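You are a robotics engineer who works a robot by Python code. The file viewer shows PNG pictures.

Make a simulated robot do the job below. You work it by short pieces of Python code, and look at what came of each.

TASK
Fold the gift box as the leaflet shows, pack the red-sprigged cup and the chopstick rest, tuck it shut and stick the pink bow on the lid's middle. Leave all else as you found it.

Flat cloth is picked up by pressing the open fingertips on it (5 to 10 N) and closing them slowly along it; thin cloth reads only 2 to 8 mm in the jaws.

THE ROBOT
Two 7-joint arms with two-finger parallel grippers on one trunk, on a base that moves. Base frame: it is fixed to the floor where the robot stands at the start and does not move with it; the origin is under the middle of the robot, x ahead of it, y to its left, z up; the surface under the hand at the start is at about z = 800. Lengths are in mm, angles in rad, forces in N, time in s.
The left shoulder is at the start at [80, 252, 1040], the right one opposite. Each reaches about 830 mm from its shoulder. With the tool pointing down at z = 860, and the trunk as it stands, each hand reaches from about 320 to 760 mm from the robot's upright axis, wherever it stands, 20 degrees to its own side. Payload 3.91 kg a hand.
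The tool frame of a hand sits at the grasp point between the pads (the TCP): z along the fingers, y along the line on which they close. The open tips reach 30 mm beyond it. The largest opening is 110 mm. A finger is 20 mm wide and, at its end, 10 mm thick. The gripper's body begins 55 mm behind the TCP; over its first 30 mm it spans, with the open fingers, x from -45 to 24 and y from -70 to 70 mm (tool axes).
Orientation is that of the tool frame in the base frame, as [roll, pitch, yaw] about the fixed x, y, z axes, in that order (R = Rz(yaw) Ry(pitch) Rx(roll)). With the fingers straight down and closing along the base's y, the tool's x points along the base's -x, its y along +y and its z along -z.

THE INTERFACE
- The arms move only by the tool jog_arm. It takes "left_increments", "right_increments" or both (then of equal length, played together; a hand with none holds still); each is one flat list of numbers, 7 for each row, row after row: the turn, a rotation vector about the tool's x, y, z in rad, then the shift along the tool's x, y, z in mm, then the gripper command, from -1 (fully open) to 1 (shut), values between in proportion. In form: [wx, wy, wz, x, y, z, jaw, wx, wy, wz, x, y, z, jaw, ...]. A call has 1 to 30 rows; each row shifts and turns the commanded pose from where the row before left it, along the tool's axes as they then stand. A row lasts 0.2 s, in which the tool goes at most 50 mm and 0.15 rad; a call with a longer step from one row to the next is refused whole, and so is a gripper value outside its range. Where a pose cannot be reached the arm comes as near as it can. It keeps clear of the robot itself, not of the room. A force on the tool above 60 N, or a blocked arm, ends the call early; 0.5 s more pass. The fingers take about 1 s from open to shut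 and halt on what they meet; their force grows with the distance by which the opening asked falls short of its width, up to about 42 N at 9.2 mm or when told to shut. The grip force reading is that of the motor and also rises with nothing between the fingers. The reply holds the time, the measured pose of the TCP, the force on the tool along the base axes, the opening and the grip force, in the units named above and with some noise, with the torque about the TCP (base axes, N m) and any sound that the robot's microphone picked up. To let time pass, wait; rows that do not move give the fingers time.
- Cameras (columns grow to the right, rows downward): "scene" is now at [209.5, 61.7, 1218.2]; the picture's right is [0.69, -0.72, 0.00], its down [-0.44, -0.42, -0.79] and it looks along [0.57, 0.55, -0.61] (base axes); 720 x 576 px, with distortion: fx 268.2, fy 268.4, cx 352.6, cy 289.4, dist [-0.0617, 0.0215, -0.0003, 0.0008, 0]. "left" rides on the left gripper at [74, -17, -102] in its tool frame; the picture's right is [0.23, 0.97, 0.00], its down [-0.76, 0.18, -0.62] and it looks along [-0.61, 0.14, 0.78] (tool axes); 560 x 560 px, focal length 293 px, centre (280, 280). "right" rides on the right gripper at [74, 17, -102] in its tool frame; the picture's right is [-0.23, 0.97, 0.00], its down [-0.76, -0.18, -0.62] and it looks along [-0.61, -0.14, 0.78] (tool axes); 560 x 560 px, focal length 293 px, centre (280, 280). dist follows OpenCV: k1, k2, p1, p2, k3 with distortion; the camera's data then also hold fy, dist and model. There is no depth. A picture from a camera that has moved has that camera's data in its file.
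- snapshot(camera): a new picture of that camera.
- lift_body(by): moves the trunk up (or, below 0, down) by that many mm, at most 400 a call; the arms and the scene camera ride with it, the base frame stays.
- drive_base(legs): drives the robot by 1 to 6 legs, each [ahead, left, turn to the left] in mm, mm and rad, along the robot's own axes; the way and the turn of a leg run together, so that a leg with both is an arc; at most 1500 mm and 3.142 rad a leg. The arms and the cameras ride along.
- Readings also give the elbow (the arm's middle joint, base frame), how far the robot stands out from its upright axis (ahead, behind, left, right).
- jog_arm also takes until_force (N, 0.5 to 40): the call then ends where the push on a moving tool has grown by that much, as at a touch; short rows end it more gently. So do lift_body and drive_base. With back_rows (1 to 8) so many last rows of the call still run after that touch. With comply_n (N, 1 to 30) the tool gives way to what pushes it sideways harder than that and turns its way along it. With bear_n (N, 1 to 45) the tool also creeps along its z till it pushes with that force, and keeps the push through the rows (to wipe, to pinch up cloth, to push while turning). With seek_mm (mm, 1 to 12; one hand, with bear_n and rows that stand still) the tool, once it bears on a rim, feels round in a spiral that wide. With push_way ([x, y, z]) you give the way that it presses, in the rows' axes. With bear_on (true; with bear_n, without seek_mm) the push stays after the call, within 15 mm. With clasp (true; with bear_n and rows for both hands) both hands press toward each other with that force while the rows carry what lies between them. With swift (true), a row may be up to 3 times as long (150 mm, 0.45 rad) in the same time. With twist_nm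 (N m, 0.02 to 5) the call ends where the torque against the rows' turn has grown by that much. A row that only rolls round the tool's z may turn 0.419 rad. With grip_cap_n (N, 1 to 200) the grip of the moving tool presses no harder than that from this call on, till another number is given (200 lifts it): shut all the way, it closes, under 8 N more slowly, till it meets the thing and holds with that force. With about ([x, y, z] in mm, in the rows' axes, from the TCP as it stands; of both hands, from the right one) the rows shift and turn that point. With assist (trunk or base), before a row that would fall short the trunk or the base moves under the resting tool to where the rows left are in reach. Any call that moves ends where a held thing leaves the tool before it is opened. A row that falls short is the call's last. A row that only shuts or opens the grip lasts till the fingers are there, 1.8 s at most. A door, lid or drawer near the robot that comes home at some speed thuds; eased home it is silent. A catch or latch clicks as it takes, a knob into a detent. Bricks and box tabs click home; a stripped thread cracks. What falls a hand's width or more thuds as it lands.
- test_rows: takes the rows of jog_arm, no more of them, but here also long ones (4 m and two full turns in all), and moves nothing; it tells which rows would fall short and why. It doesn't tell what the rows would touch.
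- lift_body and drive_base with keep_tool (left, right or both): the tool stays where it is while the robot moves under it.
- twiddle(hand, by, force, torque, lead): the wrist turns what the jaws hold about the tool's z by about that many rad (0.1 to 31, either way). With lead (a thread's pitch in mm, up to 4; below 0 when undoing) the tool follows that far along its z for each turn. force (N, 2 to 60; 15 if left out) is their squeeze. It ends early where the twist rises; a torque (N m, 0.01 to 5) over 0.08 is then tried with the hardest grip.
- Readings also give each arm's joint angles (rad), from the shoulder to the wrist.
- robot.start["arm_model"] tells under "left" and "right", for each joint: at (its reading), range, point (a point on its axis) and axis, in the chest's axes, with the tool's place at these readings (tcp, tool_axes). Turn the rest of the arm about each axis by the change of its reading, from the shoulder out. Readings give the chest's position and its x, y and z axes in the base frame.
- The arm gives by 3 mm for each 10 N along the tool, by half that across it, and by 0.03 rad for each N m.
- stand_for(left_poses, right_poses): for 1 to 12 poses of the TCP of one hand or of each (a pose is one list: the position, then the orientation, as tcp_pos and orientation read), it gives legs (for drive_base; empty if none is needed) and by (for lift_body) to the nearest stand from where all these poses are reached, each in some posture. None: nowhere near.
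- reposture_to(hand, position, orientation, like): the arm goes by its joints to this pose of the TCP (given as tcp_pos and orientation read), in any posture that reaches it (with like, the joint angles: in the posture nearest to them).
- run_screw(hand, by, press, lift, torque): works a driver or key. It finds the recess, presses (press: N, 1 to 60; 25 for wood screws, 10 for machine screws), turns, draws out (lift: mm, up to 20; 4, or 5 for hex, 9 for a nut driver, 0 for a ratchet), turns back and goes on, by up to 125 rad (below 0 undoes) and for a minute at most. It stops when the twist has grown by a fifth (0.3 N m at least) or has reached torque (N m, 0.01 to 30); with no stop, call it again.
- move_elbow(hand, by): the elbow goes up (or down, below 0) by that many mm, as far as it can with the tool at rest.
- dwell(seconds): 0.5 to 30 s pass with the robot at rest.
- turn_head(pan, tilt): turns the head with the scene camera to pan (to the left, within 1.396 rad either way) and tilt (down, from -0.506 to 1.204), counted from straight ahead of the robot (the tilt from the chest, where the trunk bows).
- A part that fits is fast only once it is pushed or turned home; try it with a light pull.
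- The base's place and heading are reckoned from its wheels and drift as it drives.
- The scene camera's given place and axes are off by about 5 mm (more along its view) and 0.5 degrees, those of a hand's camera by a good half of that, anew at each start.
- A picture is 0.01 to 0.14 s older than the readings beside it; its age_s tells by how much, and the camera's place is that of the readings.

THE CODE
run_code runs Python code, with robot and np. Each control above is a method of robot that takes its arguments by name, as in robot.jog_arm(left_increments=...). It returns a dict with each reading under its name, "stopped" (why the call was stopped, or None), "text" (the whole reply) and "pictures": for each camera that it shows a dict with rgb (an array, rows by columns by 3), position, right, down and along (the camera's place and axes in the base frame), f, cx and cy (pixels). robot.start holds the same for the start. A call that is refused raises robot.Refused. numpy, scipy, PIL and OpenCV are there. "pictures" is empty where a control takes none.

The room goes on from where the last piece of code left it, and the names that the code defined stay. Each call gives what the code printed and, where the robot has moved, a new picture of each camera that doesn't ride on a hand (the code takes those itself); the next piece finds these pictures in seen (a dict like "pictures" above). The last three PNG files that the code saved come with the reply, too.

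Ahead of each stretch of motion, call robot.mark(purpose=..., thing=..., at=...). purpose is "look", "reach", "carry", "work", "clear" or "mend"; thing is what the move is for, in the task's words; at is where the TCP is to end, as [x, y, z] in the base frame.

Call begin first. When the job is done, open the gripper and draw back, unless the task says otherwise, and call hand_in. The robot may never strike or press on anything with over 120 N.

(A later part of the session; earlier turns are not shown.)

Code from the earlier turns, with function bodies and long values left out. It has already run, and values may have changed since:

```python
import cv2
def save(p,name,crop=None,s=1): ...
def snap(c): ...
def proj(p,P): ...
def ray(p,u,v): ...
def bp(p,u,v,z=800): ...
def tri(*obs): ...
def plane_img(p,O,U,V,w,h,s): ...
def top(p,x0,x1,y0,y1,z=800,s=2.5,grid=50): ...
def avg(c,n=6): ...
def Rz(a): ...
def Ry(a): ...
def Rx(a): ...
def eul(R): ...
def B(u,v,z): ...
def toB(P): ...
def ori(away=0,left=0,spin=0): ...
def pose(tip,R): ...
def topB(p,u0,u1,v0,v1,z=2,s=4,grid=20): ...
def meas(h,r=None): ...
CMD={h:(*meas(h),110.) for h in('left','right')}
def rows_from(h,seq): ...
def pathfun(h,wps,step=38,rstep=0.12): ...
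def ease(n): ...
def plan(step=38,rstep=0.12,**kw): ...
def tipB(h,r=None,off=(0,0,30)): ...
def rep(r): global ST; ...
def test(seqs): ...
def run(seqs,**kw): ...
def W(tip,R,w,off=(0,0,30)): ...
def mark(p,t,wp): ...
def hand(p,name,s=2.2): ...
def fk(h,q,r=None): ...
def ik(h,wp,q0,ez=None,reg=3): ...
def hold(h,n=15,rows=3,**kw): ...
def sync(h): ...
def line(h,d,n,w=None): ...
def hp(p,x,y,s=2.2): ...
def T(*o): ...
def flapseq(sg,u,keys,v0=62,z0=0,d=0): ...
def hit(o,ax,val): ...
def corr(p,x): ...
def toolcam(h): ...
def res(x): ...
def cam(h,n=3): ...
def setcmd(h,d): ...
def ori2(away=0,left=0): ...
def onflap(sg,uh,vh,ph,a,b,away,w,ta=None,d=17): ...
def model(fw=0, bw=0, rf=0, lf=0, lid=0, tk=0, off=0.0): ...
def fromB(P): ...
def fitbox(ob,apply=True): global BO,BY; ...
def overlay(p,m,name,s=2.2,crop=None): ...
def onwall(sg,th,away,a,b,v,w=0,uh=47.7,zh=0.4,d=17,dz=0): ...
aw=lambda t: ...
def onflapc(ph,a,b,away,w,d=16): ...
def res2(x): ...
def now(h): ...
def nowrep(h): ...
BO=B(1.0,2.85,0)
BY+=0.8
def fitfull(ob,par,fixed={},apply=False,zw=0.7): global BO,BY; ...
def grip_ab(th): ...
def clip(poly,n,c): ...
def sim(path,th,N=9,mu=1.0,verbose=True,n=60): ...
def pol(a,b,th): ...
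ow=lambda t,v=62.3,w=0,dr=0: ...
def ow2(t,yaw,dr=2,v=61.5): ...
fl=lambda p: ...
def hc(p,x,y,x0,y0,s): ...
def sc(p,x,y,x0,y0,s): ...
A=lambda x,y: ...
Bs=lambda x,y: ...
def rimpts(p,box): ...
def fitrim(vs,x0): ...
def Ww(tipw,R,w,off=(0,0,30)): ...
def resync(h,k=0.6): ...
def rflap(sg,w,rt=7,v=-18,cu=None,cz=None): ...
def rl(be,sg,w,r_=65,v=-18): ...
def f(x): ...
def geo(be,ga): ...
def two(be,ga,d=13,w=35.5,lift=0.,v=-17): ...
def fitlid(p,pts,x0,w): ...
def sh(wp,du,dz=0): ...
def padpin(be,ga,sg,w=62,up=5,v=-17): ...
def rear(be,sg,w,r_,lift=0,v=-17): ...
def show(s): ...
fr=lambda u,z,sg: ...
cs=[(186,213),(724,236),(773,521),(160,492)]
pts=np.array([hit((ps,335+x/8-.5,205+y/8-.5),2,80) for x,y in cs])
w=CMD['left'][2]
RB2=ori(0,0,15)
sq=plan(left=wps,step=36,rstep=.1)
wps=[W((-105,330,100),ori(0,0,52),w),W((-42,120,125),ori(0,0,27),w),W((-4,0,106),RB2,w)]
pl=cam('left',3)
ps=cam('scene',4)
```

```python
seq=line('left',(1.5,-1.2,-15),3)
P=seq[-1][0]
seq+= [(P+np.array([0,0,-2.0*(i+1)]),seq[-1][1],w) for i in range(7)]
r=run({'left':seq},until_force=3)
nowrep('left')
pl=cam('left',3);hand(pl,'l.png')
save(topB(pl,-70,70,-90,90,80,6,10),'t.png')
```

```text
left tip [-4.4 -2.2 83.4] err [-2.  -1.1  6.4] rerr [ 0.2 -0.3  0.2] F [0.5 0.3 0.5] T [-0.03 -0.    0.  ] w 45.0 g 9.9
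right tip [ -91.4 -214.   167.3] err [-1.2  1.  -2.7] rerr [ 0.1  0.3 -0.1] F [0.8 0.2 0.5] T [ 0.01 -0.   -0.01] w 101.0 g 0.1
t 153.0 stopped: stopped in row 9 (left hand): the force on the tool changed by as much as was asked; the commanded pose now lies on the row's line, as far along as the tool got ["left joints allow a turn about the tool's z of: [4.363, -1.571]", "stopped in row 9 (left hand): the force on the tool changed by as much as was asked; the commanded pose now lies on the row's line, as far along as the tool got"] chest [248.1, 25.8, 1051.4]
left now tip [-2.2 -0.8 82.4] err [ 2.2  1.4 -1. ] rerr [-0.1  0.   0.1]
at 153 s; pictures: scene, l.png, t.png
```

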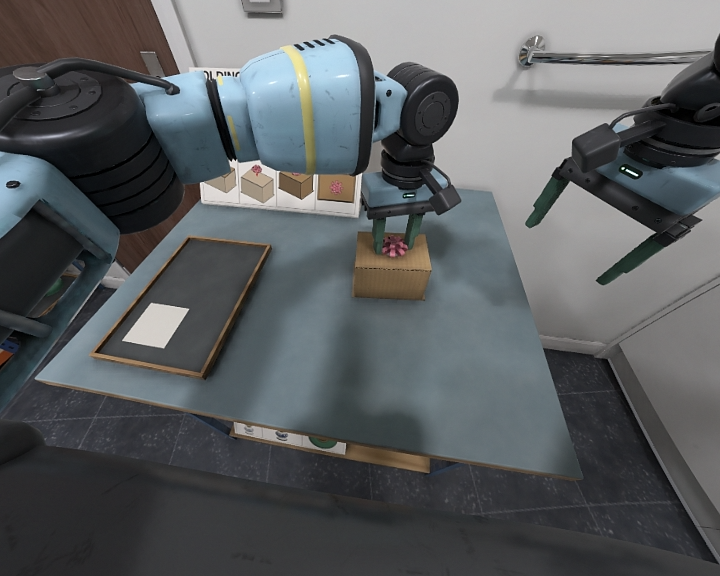

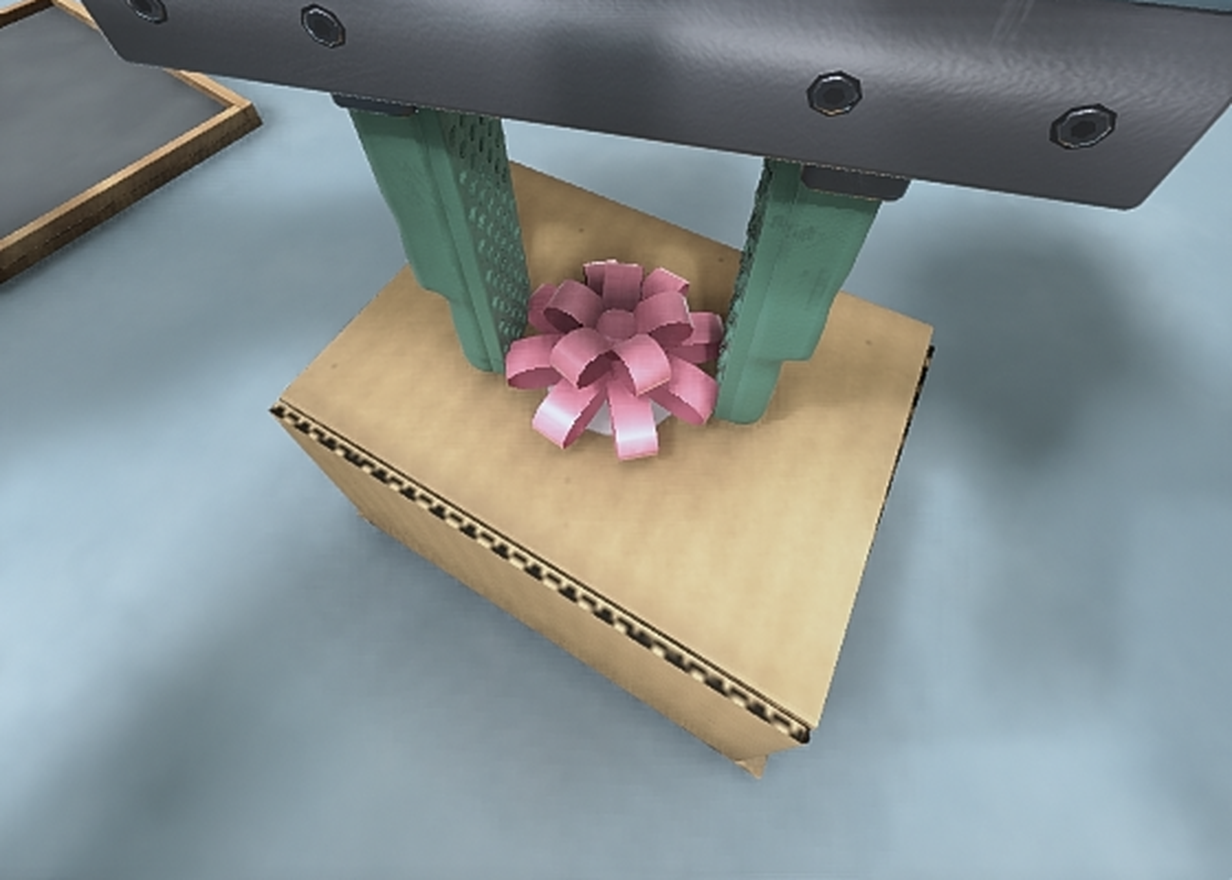

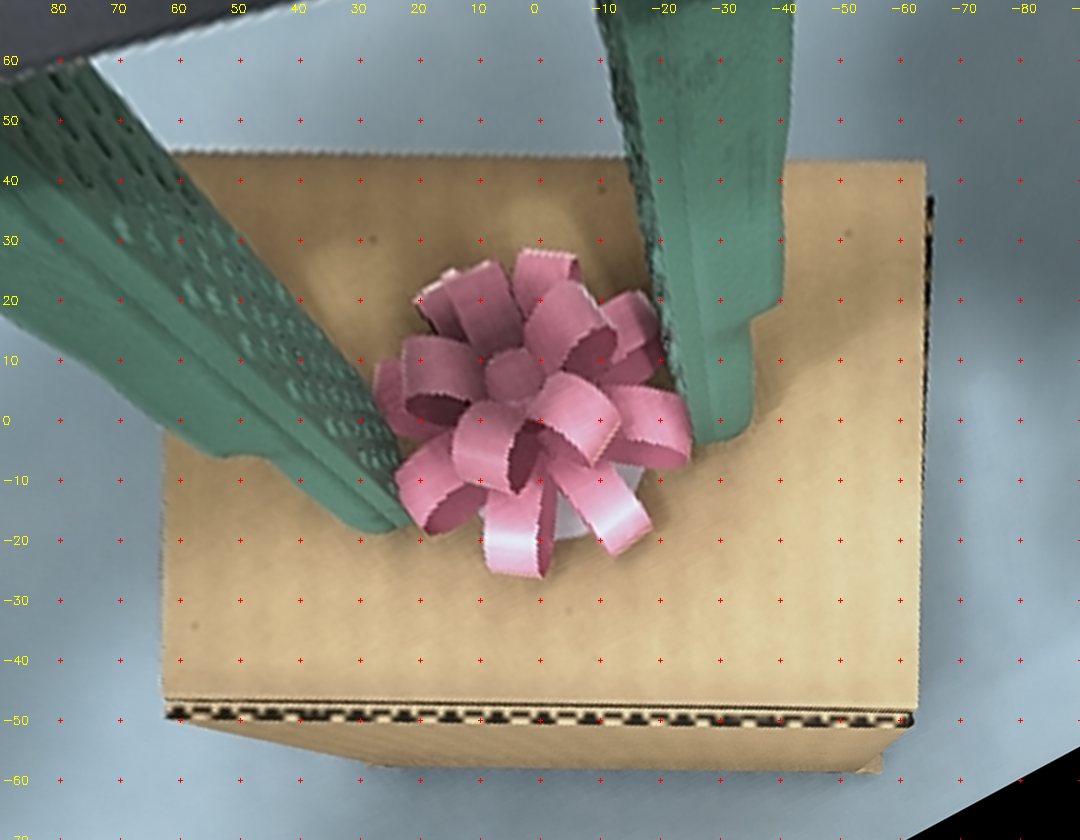

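```python
mark('work','pink bow',W((-2,-1,82),RB2,w))
r=run({'left':[CMD['left']]*11},bear_n=9)
print(r['text'])
nowrep('left')
pl=cam('left',3);hand(pl,'l.png')
ps=cam('scene',4);save(ps,'s.png',(335,185,455,310),7)
```

```text
left tip [-4.4 -2.2 83.4] err [-0.1  0.   0. ] rerr [-0.1 -0.3  0.2] F [0.8 1.3 9.9] T [ 0.08  0.02 -0.01] w 45.0 g 10.1
right tip [ -91.5 -214.   167.2] err [-1.3  1.  -2.8] rerr [ 0.1  0.3 -0.1] F [ 0.3 -0.7 -0.2] T [-0.    0.02  0.  ] w 101.0 g 0.1
t 155.5 stopped: None ['left_mean force: [0.05, 0.46, 8.71]', 'right_mean force: [0.31, 0.19, 0.15]', "left joints allow a turn about the tool's z of: [4.363, -1.571]"] chest [249.2, 26.4, 1051.2]
clock: 155.5
left_tcp_pos: [758.2, 99.7, 913.4]
left_orientation: [3.141, 0.01, -2.616]
left_force: [0.4, 1.5, 9.9]
left_mean force: [0.05, 0.46, 8.71]
left_torque: [0.07, 0.04, -0.01]
left_opening: 45.0
left_grip_force: 10.1
left_joint angles: [2.356, 0.073, -1.696, 1.175, 1.791, -1.546, 1.442]
left_elbow: [548.9, 325.8, 1104.2]
right_tcp_pos: [725.7, -127.8, 997.1]
right_orientation: [3.07, 0.04, 2.348]
right_force: [0.5, -0.6, -0.2]
right_mean force: [0.31, 0.19, 0.15]
right_torque: [-0.01, 0.02, 0.0]
right_opening: 101.0
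right_grip_force: 0.1
right_joint angles: [2.653, 0.81, -1.778, 1.827, -1.269, 1.59, -1.192]
right_elbow: [567.0, -402.5, 1156.7]
left joints allow a turn about the tool's z of: [4.363, -1.571]
trunk travel left (down, up): [-302.0, 212.0]
robot x, y, heading: [189.0, 13.7, 0.166]
stands out: [628.0, 316.0, 317.0, 545.0]
chest position: [249.2, 26.4, 1051.2]
chest axes: [[0.8225, 0.1386, -0.5516], [-0.1662, 0.9861, -0.0001], [0.5439, 0.0917, 0.8341]]
head pan, tilt: [0.122, 0.88]
left now tip [-2.8 -1.4 83.4] err [1.6 0.8 0. ] rerr [-0.1  0.1 -0.2]
at 156 s; pictures: scene, l.png, s.png
```

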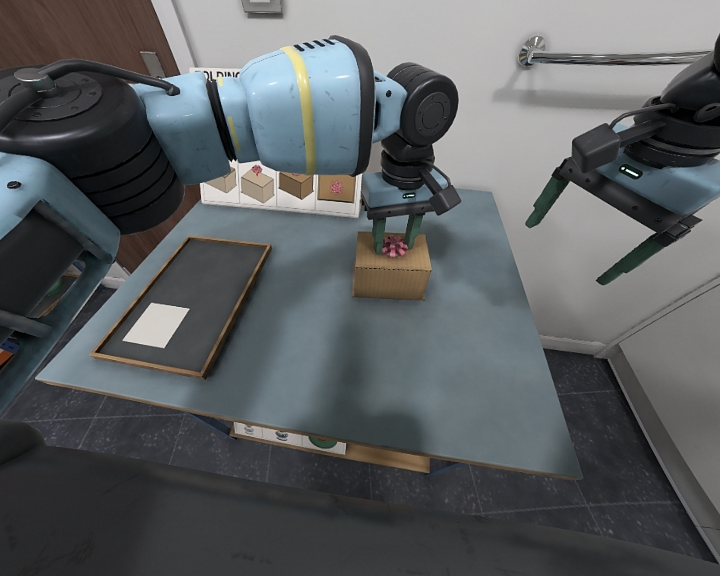

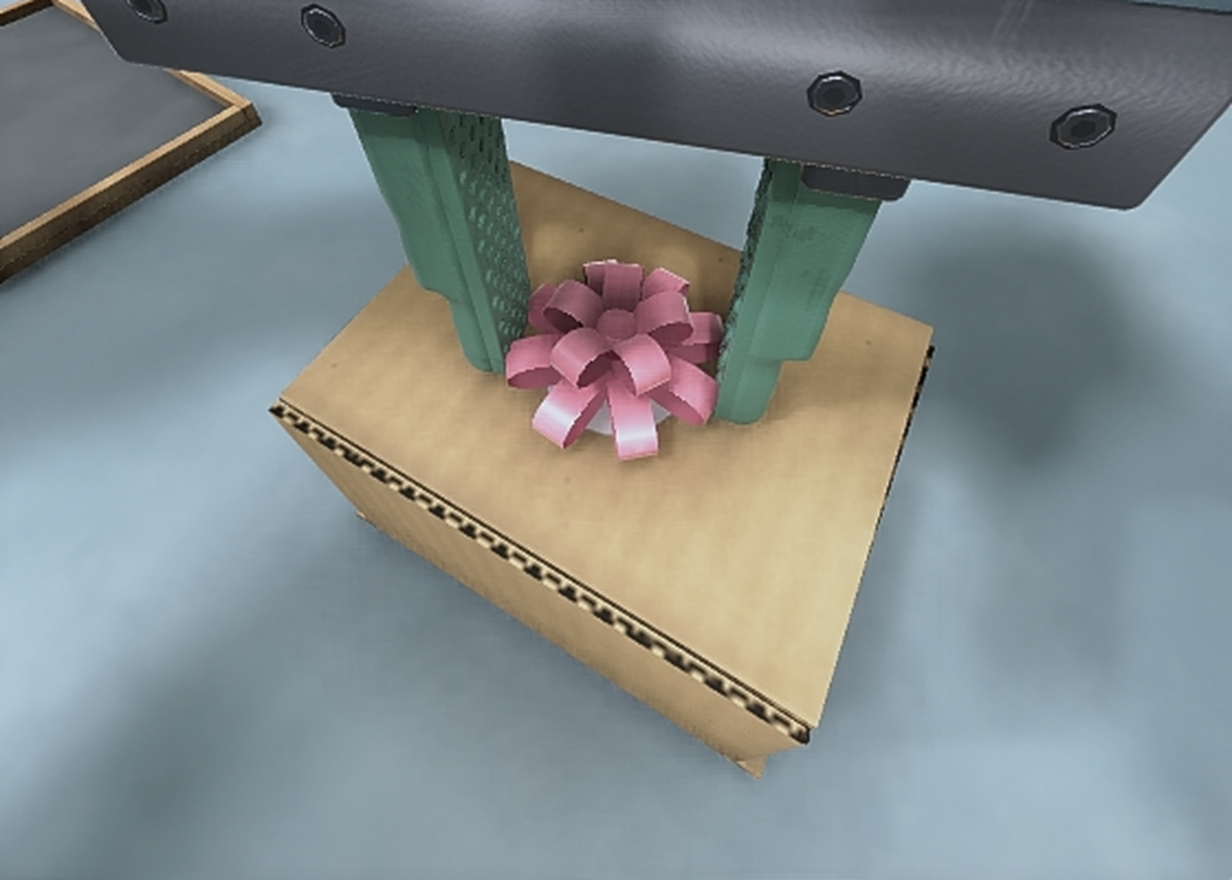

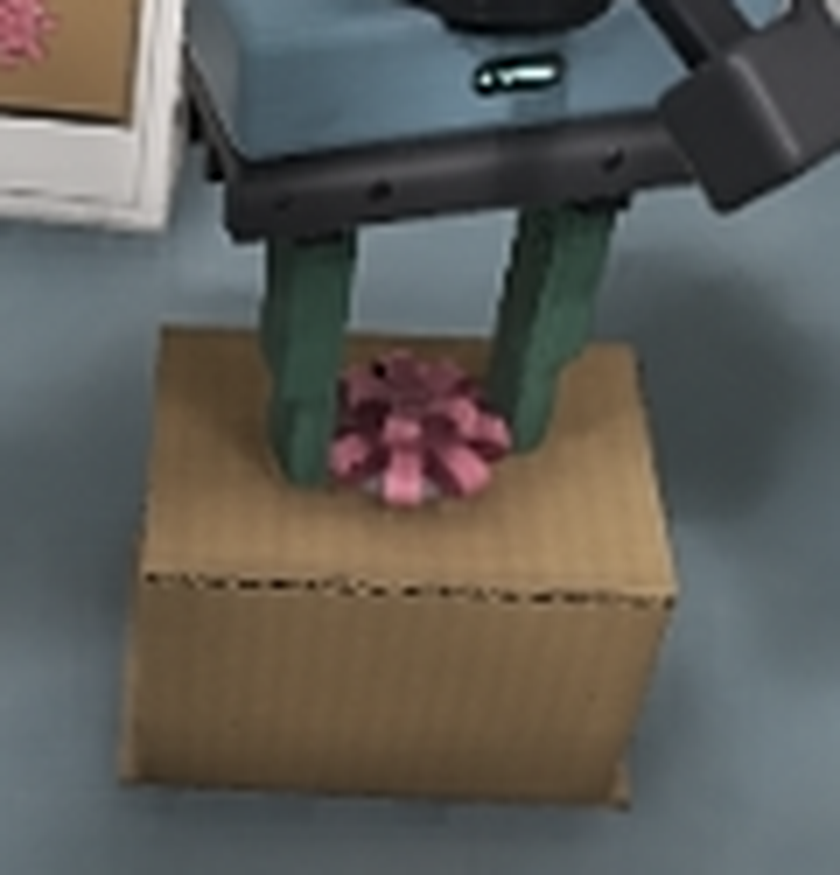

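```python
p_before=pl
r=run({'left':line('left',(0,0,6.5),3)})
nowrep('left')
pl=cam('left',3);hand(pl,'l.png')
a=cv2.cvtColor(p_before['rgb'],cv2.COLOR_RGB2GRAY);b=cv2.cvtColor(pl['rgb'],cv2.COLOR_RGB2GRAY)
hand({'rgb':np.dstack([a,b,b])},'d.png')
ps=cam('scene',4);save(ps,'s.png',(335,185,455,310),7)
```

```text
left tip [-3.9 -1.6 83.4] err [ 0.6  0.6 -6.5] rerr [-0.   0.3 -0.2] F [ 0.1  0.3 -0.7] T [0.03 0.   0.02] w 45.0 g 10.1
right tip [ -90.1 -213.8  167.5] err [ 0.1  1.1 -2.5] rerr [ 0.1  0.3 -0.1] F [-0.2  0.6  0.1] T [-0.    0.03 -0.02] w 101.0 g 0.0
t 156.4 stopped: None ["left joints allow a turn about the tool's z of: [4.363, -1.571]"] chest [248.4, 24.7, 1050.6]
left now tip [-1.4 -0.3 85.5] err [ 3.1  1.9 -4.4] rerr [ 0.   0.2 -0.2]
at 156 s; pictures: scene, l.png, d.png, s.png
```

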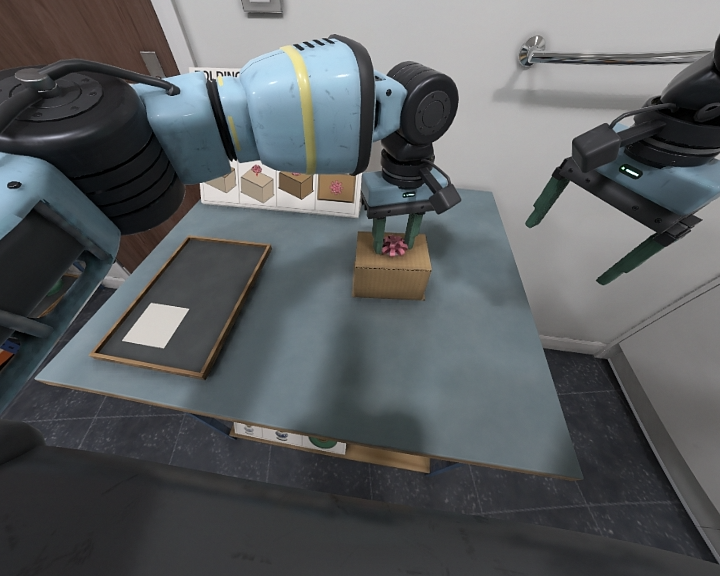

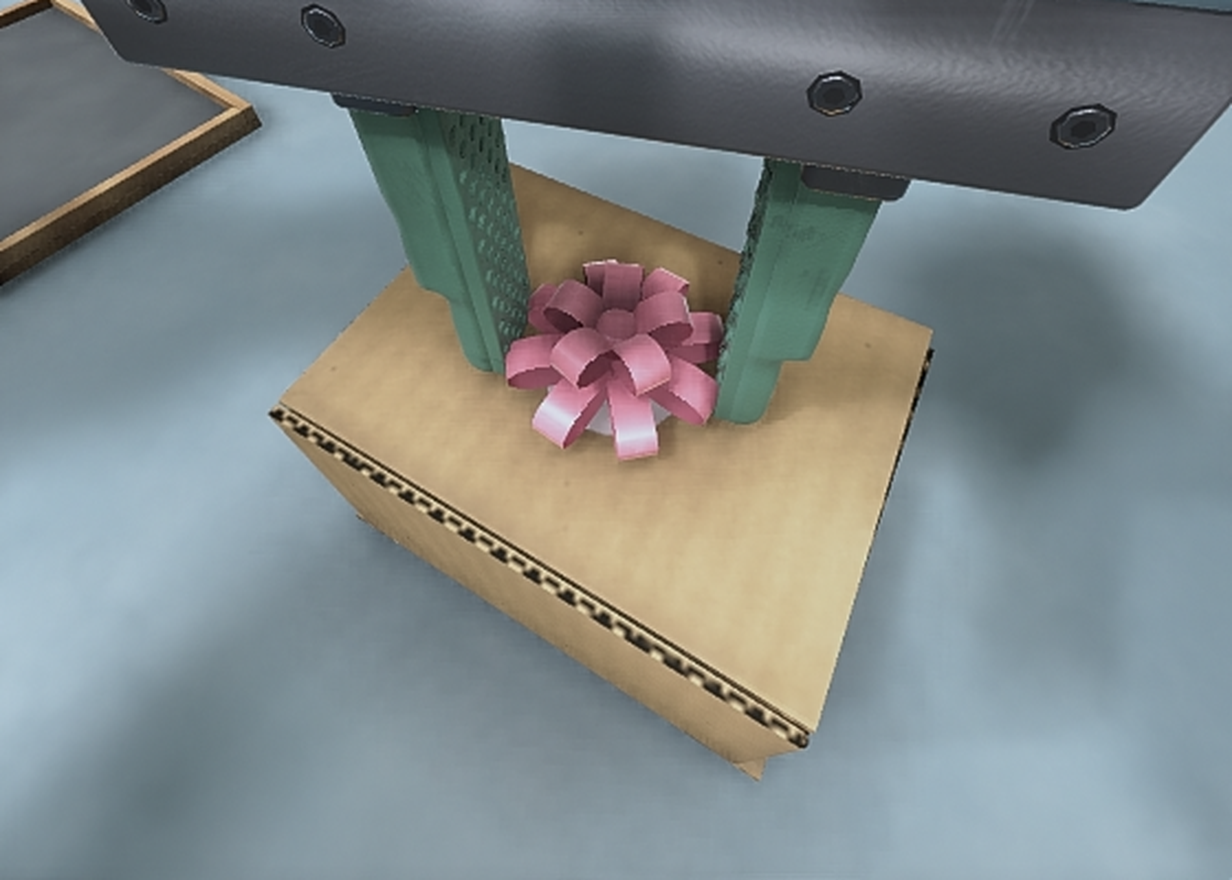

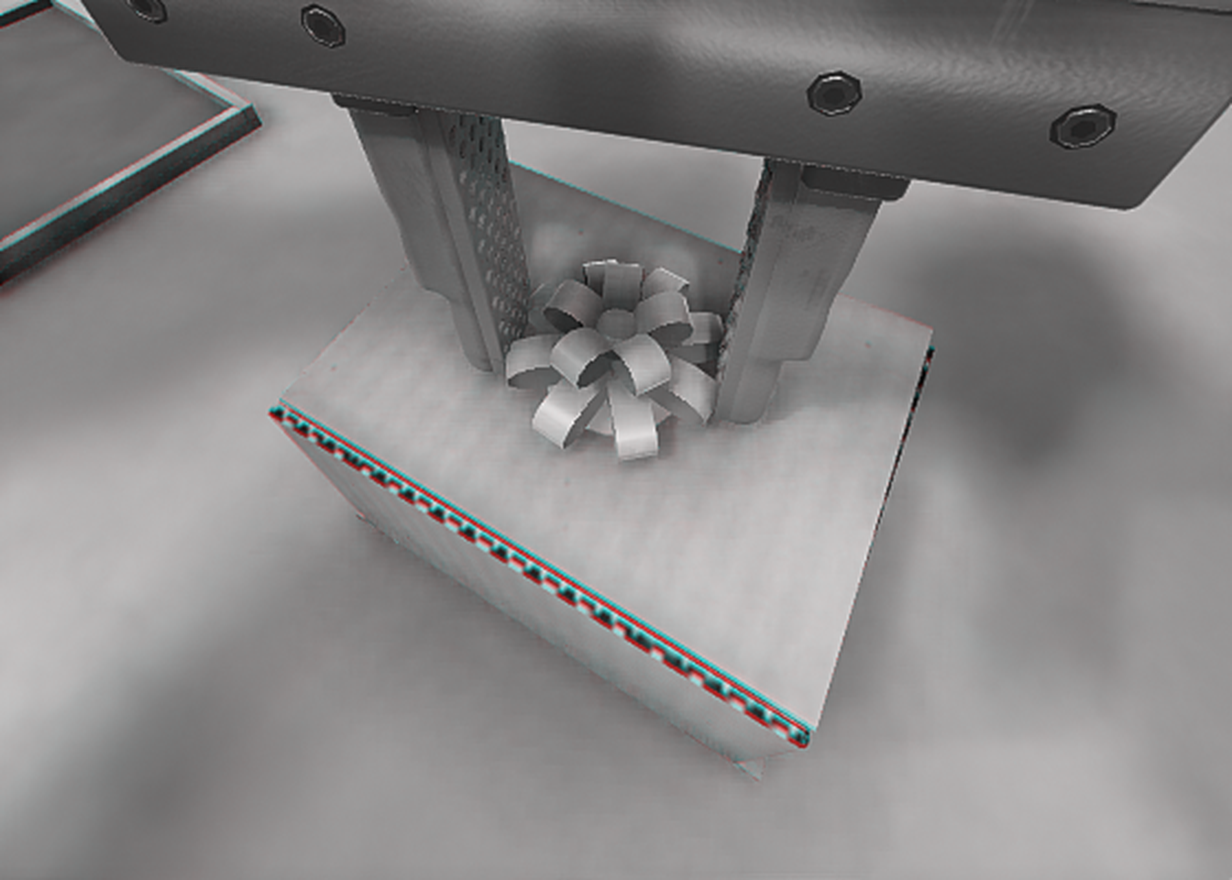

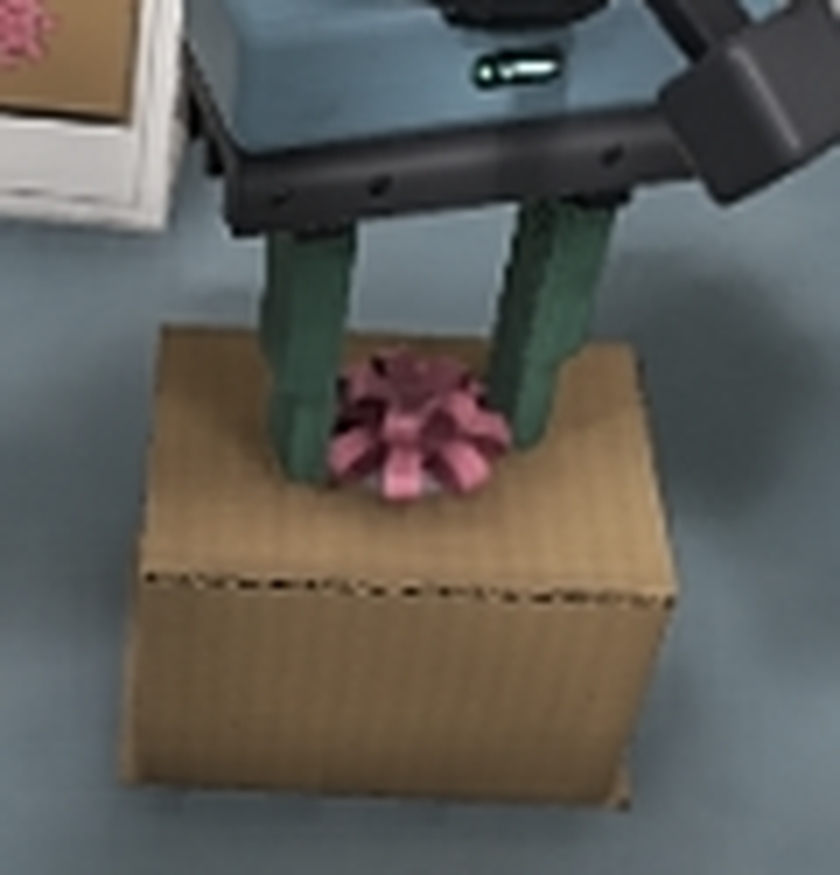

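```python
r=robot.dwell(seconds=1.0)
print([l for l in r['text'].split('\n') if 'left' in l or 'sound' in l])
pl2=cam('left',6)
def g(p): return cv2.cvtColor(p['rgb'],cv2.COLOR_RGB2GRAY)
ptsv=[(280,408),(808,736),(931,335),(868,343),(334,367),(567,481),(758,772),(258,115),(617,325),(637,455),(520,385)]
P0=np.array([hp(None,x,y)[1:] for x,y in ptsv],np.float32).reshape(-1,1,2)
for q in (pl,pl2):
    P1,st,er=cv2.calcOpticalFlowPyrLK(g(p_before),g(q),P0,None,winSize=(13,13),maxLevel=0)
    print(np.c_[np.array(ptsv),-(P1-P0)[:,0]].round(2))
im=np.hstack([p['rgb'][170:300,210:350][::-1,::-1] for p in (p_before,pl2)])
save(im.copy(),'c.png',None,5)
```

```text
['left_tcp_pos: [758.6, 100.3, 913.8]', 'left_orientation: [3.14, 0.005, -2.62]', 'left_force: [0.8, -0.1, 0.0]', 'left_mean force: [-0.17, 0.22, 0.2]', 'left_torque: [-0.02, 0.02, 0.01]', 'left_opening: 45.0', 'left_grip_force: 9.7', 'left_joint angles: [2.356, 0.072, -1.693, 1.169, 1.791, -1.552, 1.438]', 'left_elbow: [548.9, 325.8, 1104.2]', 'trunk travel left (down, up): [-302.0, 212.0]']
[[280.   408.    -0.2    1.64]
 [808.   736.    -0.74   1.91]
 [931.   335.    -0.34   1.18]
 [868.   343.    -0.51   0.75]
 [334.   367.    -0.4    1.6 ]
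 [567.   481.    -0.67   2.24]
 [758.   772.    -0.48   0.78]
 [258.   115.    -0.1    0.77]
 [617.   325.     0.03   0.06]
 [637.   455.    -0.16  -0.08]
 [520.   385.    -0.05   0.01]]
[[280.   408.     0.19   1.94]
 [808.   736.    -1.13   1.76]
 [931.   335.    -0.86   1.62]
 [868.   343.    -0.73   1.51]
 [334.   367.    -0.07   1.91]
 [567.   481.    -0.33   2.07]
 [758.   772.    -0.69   0.41]
 [258.   115.     0.09   1.05]
 [617.   325.     0.01   0.03]
 [637.   455.     0.2   -0.02]
 [520.   385.    -0.13   0.06]]
at 157 s; pictures: scene, c.png
```

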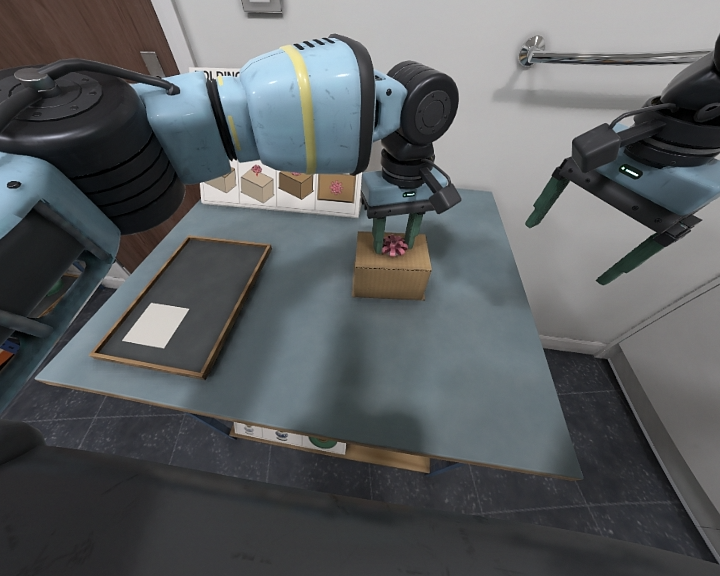

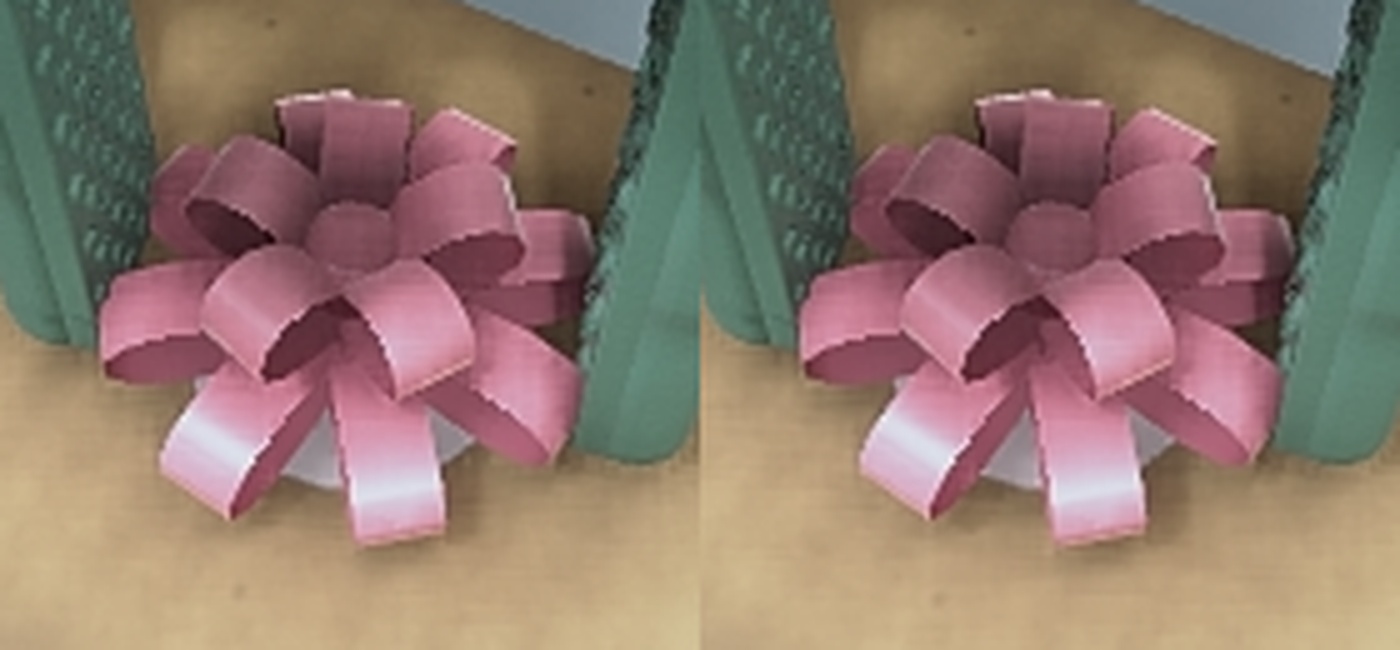

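```python
seq=line('left',(0,0,3.5),2);seq+=[seq[-1]]*5
r=run({'left':seq})
nowrep('left')
pl3=cam('left',6);hand(pl3,'l.png')
P1,st,er=cv2.calcOpticalFlowPyrLK(g(p_before),g(pl3),P0,None,winSize=(15,15),maxLevel=1)
print(np.c_[np.array(ptsv),-(P1-P0)[:,0]].round(2))
ps=cam('scene',4);save(ps,'s.png',(335,185,455,310),7)
pr=cam('right',4);hand(pr,'r.png')
```

```text
left tip [-4.3 -1.6 88.3] err [ 0.2  0.6 -5.1] rerr [-0.1  0.3 -0.1] F [ 0.2 -0.1 -0.8] T [0.03 0.01 0.01] w 45.0 g 9.9
right tip [ -90.1 -213.8  167.5] err [ 0.1  1.1 -2.5] rerr [ 0.1  0.3 -0.1] F [-0.9  0.4  0.2] T [0.   0.01 0.  ] w 101.0 g 0.2
t 158.9 stopped: None ['left_mean force: [0.01, -0.12, -0.09]', 'right_mean force: [-0.24, -0.06, -0.02]', "left joints allow a turn about the tool's z of: [4.363, -1.571]"] chest [248.3, 24.7, 1050.6]
left now tip [-3.5 -0.7 88.2] err [ 1.   1.5 -5.2] rerr [-0.   0.3 -0.2]
[[280.   408.     5.94   4.45]
 [808.   736.    -0.07   0.96]
 [931.   335.    -1.05   4.4 ]
 [868.   343.    -0.49   5.17]
 [334.   367.     9.02  -0.22]
 [567.   481.     2.66   4.71]
 [758.   772.     1.07  -0.  ]
 [258.   115.     2.7    3.57]
 [617.   325.    -0.02  -0.1 ]
 [637.   455.     1.79   0.06]
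 [520.   385.    -0.18   0.1 ]]
at 159 s; pictures: scene, l.png, s.png, r.png
```

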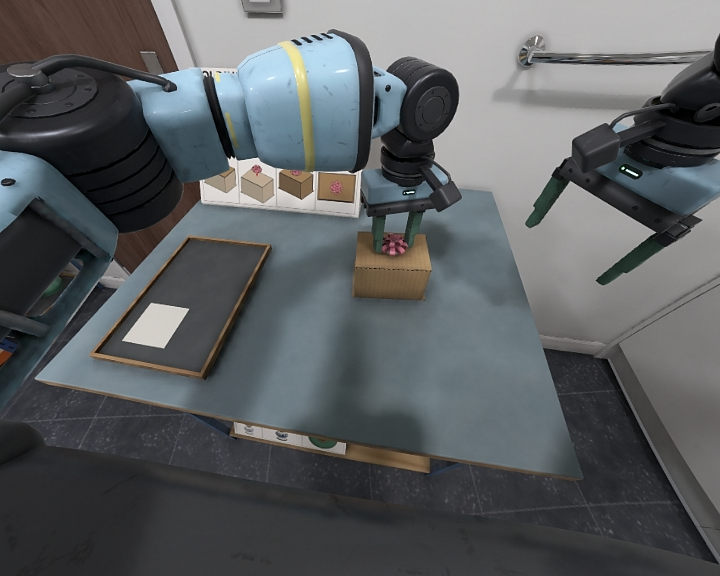

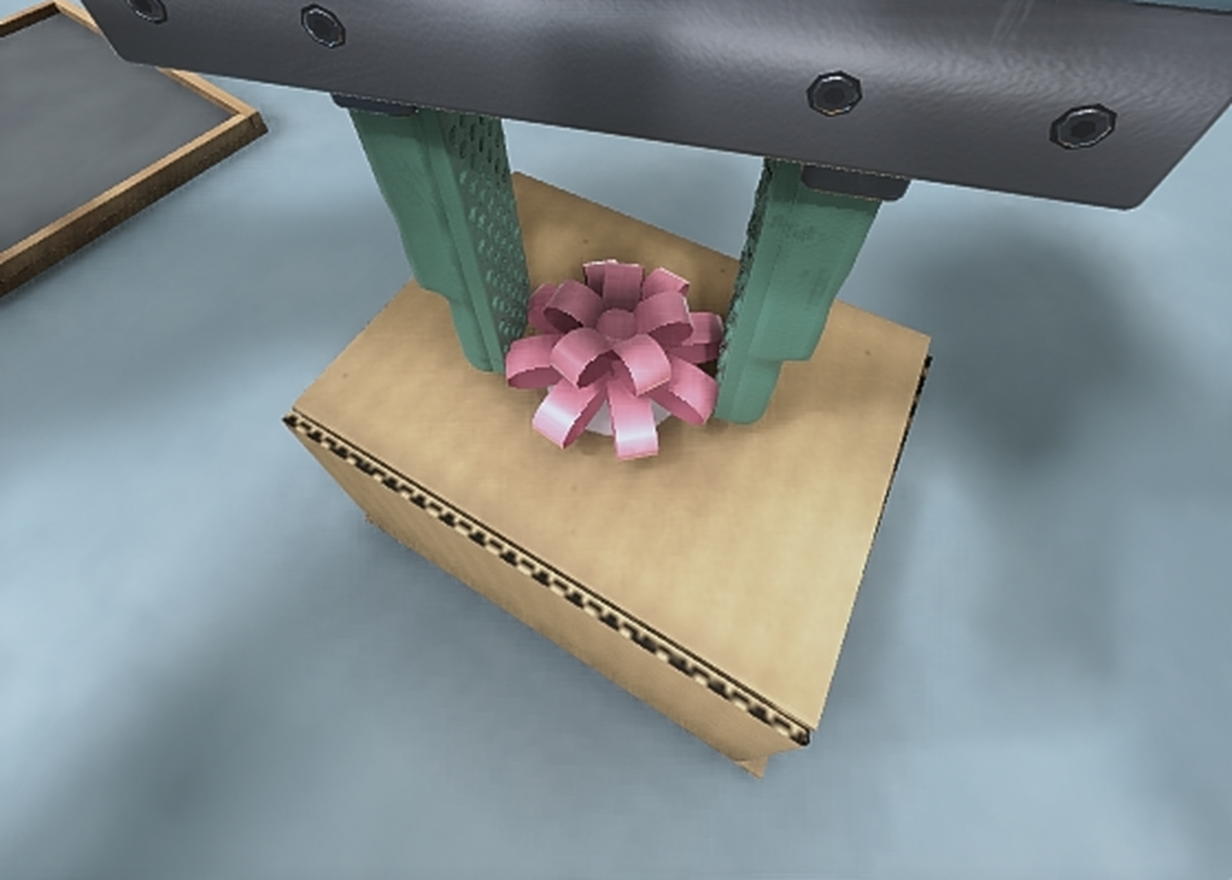

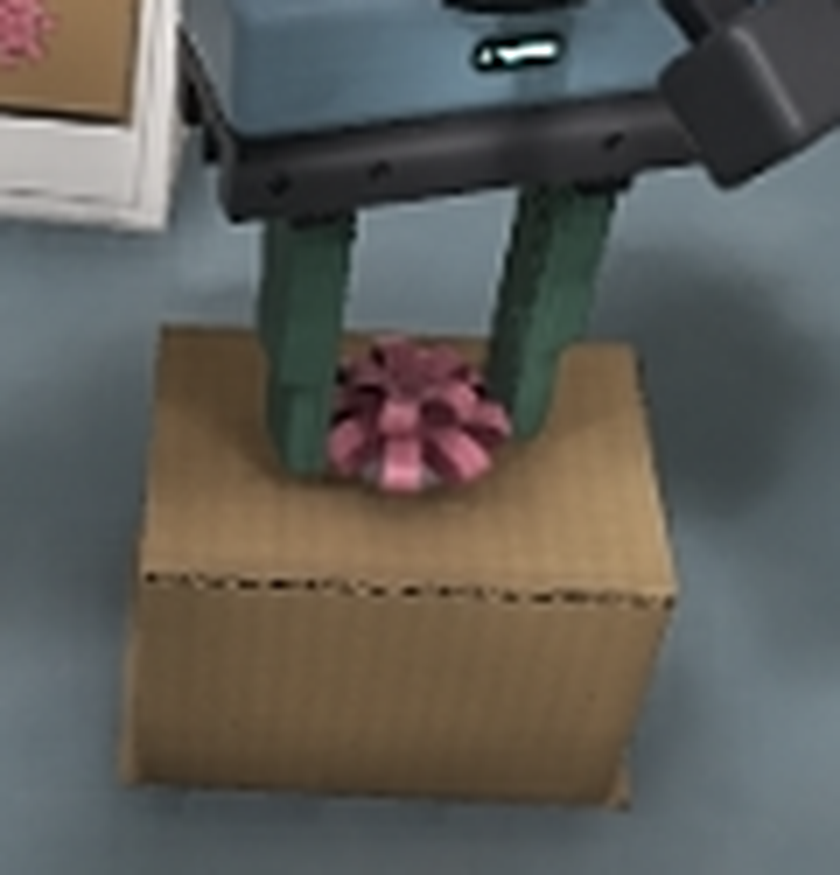

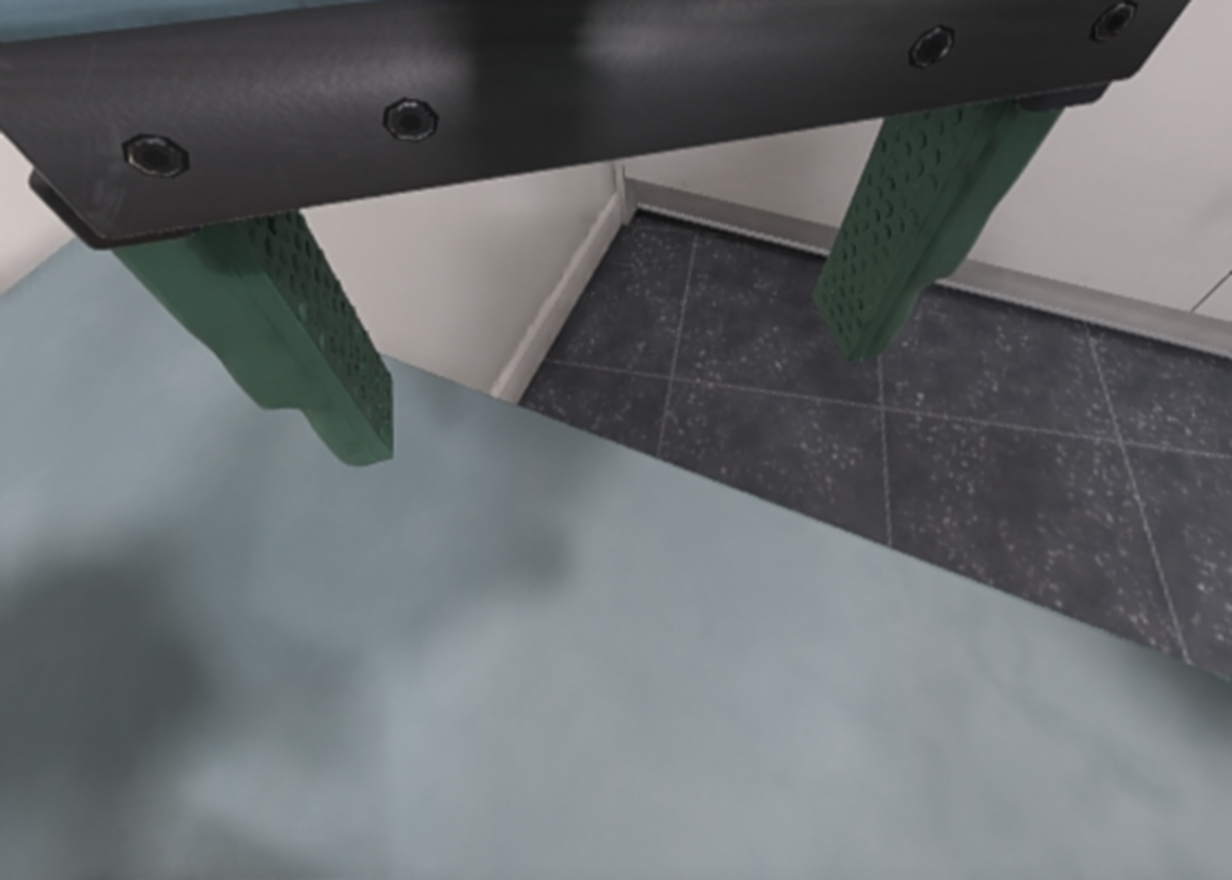

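```python
cs=[(293,408),(519,171),(930,338),(818,729)]
pts=np.array([hit(hp(pl3,x,y),2,80) for x,y in cs]);c=pts.mean(0);print(pts.round(1),c.round(1))
resync('left',1.0)
tip=toB(CMD['left'][0]+30*CMD['left'][1][:,2]);print(tip.round(1))
d=np.array([c[0]-tip[0],c[1]-tip[1]-0.8,0]);d=np.clip(d,-2.5,2.5);print(d)
mark('work','pink bow',W((-2,-1,83),RB2,w))
P,R,_=CMD['left'];dw=Rz(BY)@d
zs=[(6,.4),(12,.8),(12,1),(6,1),(0,1)]
r=run({'left':[(P+dw*k+[0,0,z],R,w) for z,k in zs]})
r=run({'left':line('left',(0,0,-10),5)},until_force=3)
r=run({'left':[CMD['left']]*17},bear_n=14)
nowrep('left')
p4=cam('left',4);hand(p4,'l.png')
save(topB(p4,-70,70,-90,90,80,6,10),'t.png')
```

```text
[[-46.9  62.6  80. ]
 [ 45.8  60.6  80. ]
 [ 42.8 -65.1  80. ]
 [-48.5 -64.   80. ]] [-1.7 -1.5 80. ]
[-3.5 -0.7 88.2]
[ 1.831 -1.618  0.   ]
left tip [-2.1 -3.3 87.4] err [-0.4 -1.  -0.8] rerr [-0.  -0.1 -0. ] F [ 0.8  0.1 -0.4] T [-0.   -0.01 -0.02] w 45.0 g 9.5
right tip [ -90.1 -213.7  167.4] err [ 0.1  1.2 -2.6] rerr [ 0.1  0.3 -0.1] F [ 0.5  0.1 -0.1] T [ 0.02  0.03 -0.01] w 101.0 g 0.0
t 160.2 stopped: None ["left joints allow a turn about the tool's z of: [4.363, -1.571]"] chest [248.4, 24.7, 1050.6]
left tip [-1.  -4.  82.9] err [ 0.6 -1.7  4.7] rerr [-0.  -0.1 -0. ] F [0.  0.1 0.5] T [0.   0.04 0.  ] w 45.0 g 9.7
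right tip [ -90.2 -213.8  167.4] err [-0.   1.2 -2.6] rerr [ 0.1  0.3 -0.1] F [ 0.  -0.6 -0.2] T [-0.01  0.   -0.03] w 101.0 g 0.0
t 161.5 stopped: stopped in row 4 (left hand): the force on the tool changed by as much as was asked; the commanded pose now lies on the row's line, as far along as the tool got ["left joints allow a turn about the tool's z of: [4.363, -1.571]", "stopped in row 4 (left hand): the force on the tool changed by as much as was asked; the commanded pose now lies on the row's line, as far along as the tool got"] chest [248.3, 24.6, 1050.6]
left tip [-2.4 -2.9 80.5] err [-1.4  1.2 -2.4] rerr [-0.2 -0.2  0.1] F [-0.2 -0.  14.9] T [ 0.06  0.09 -0.02] w 44.9 g 10.3
right tip [ -90.6 -214.4  167.9] err [-0.4  0.5 -2.1] rerr [ 0.1  0.3 -0.1] F [-0.7 -0.1  0.5] T [0.02 0.   0.  ] w 101.0 g 0.1
t 165.1 stopped: None ['left_mean force: [0.11, -0.25, 12.74]', 'right_mean force: [0.09, -0.04, 0.03]', "left joints allow a turn about the tool's z of: [4.363, -1.571]"] chest [248.1, 25.9, 1052.0]
left now tip [-1.6 -2.6 80.2] err [ 0.7  0.3 -0.3] rerr [ 0. -0. -0.]
at 165 s; pictures: scene, l.png, t.png
```

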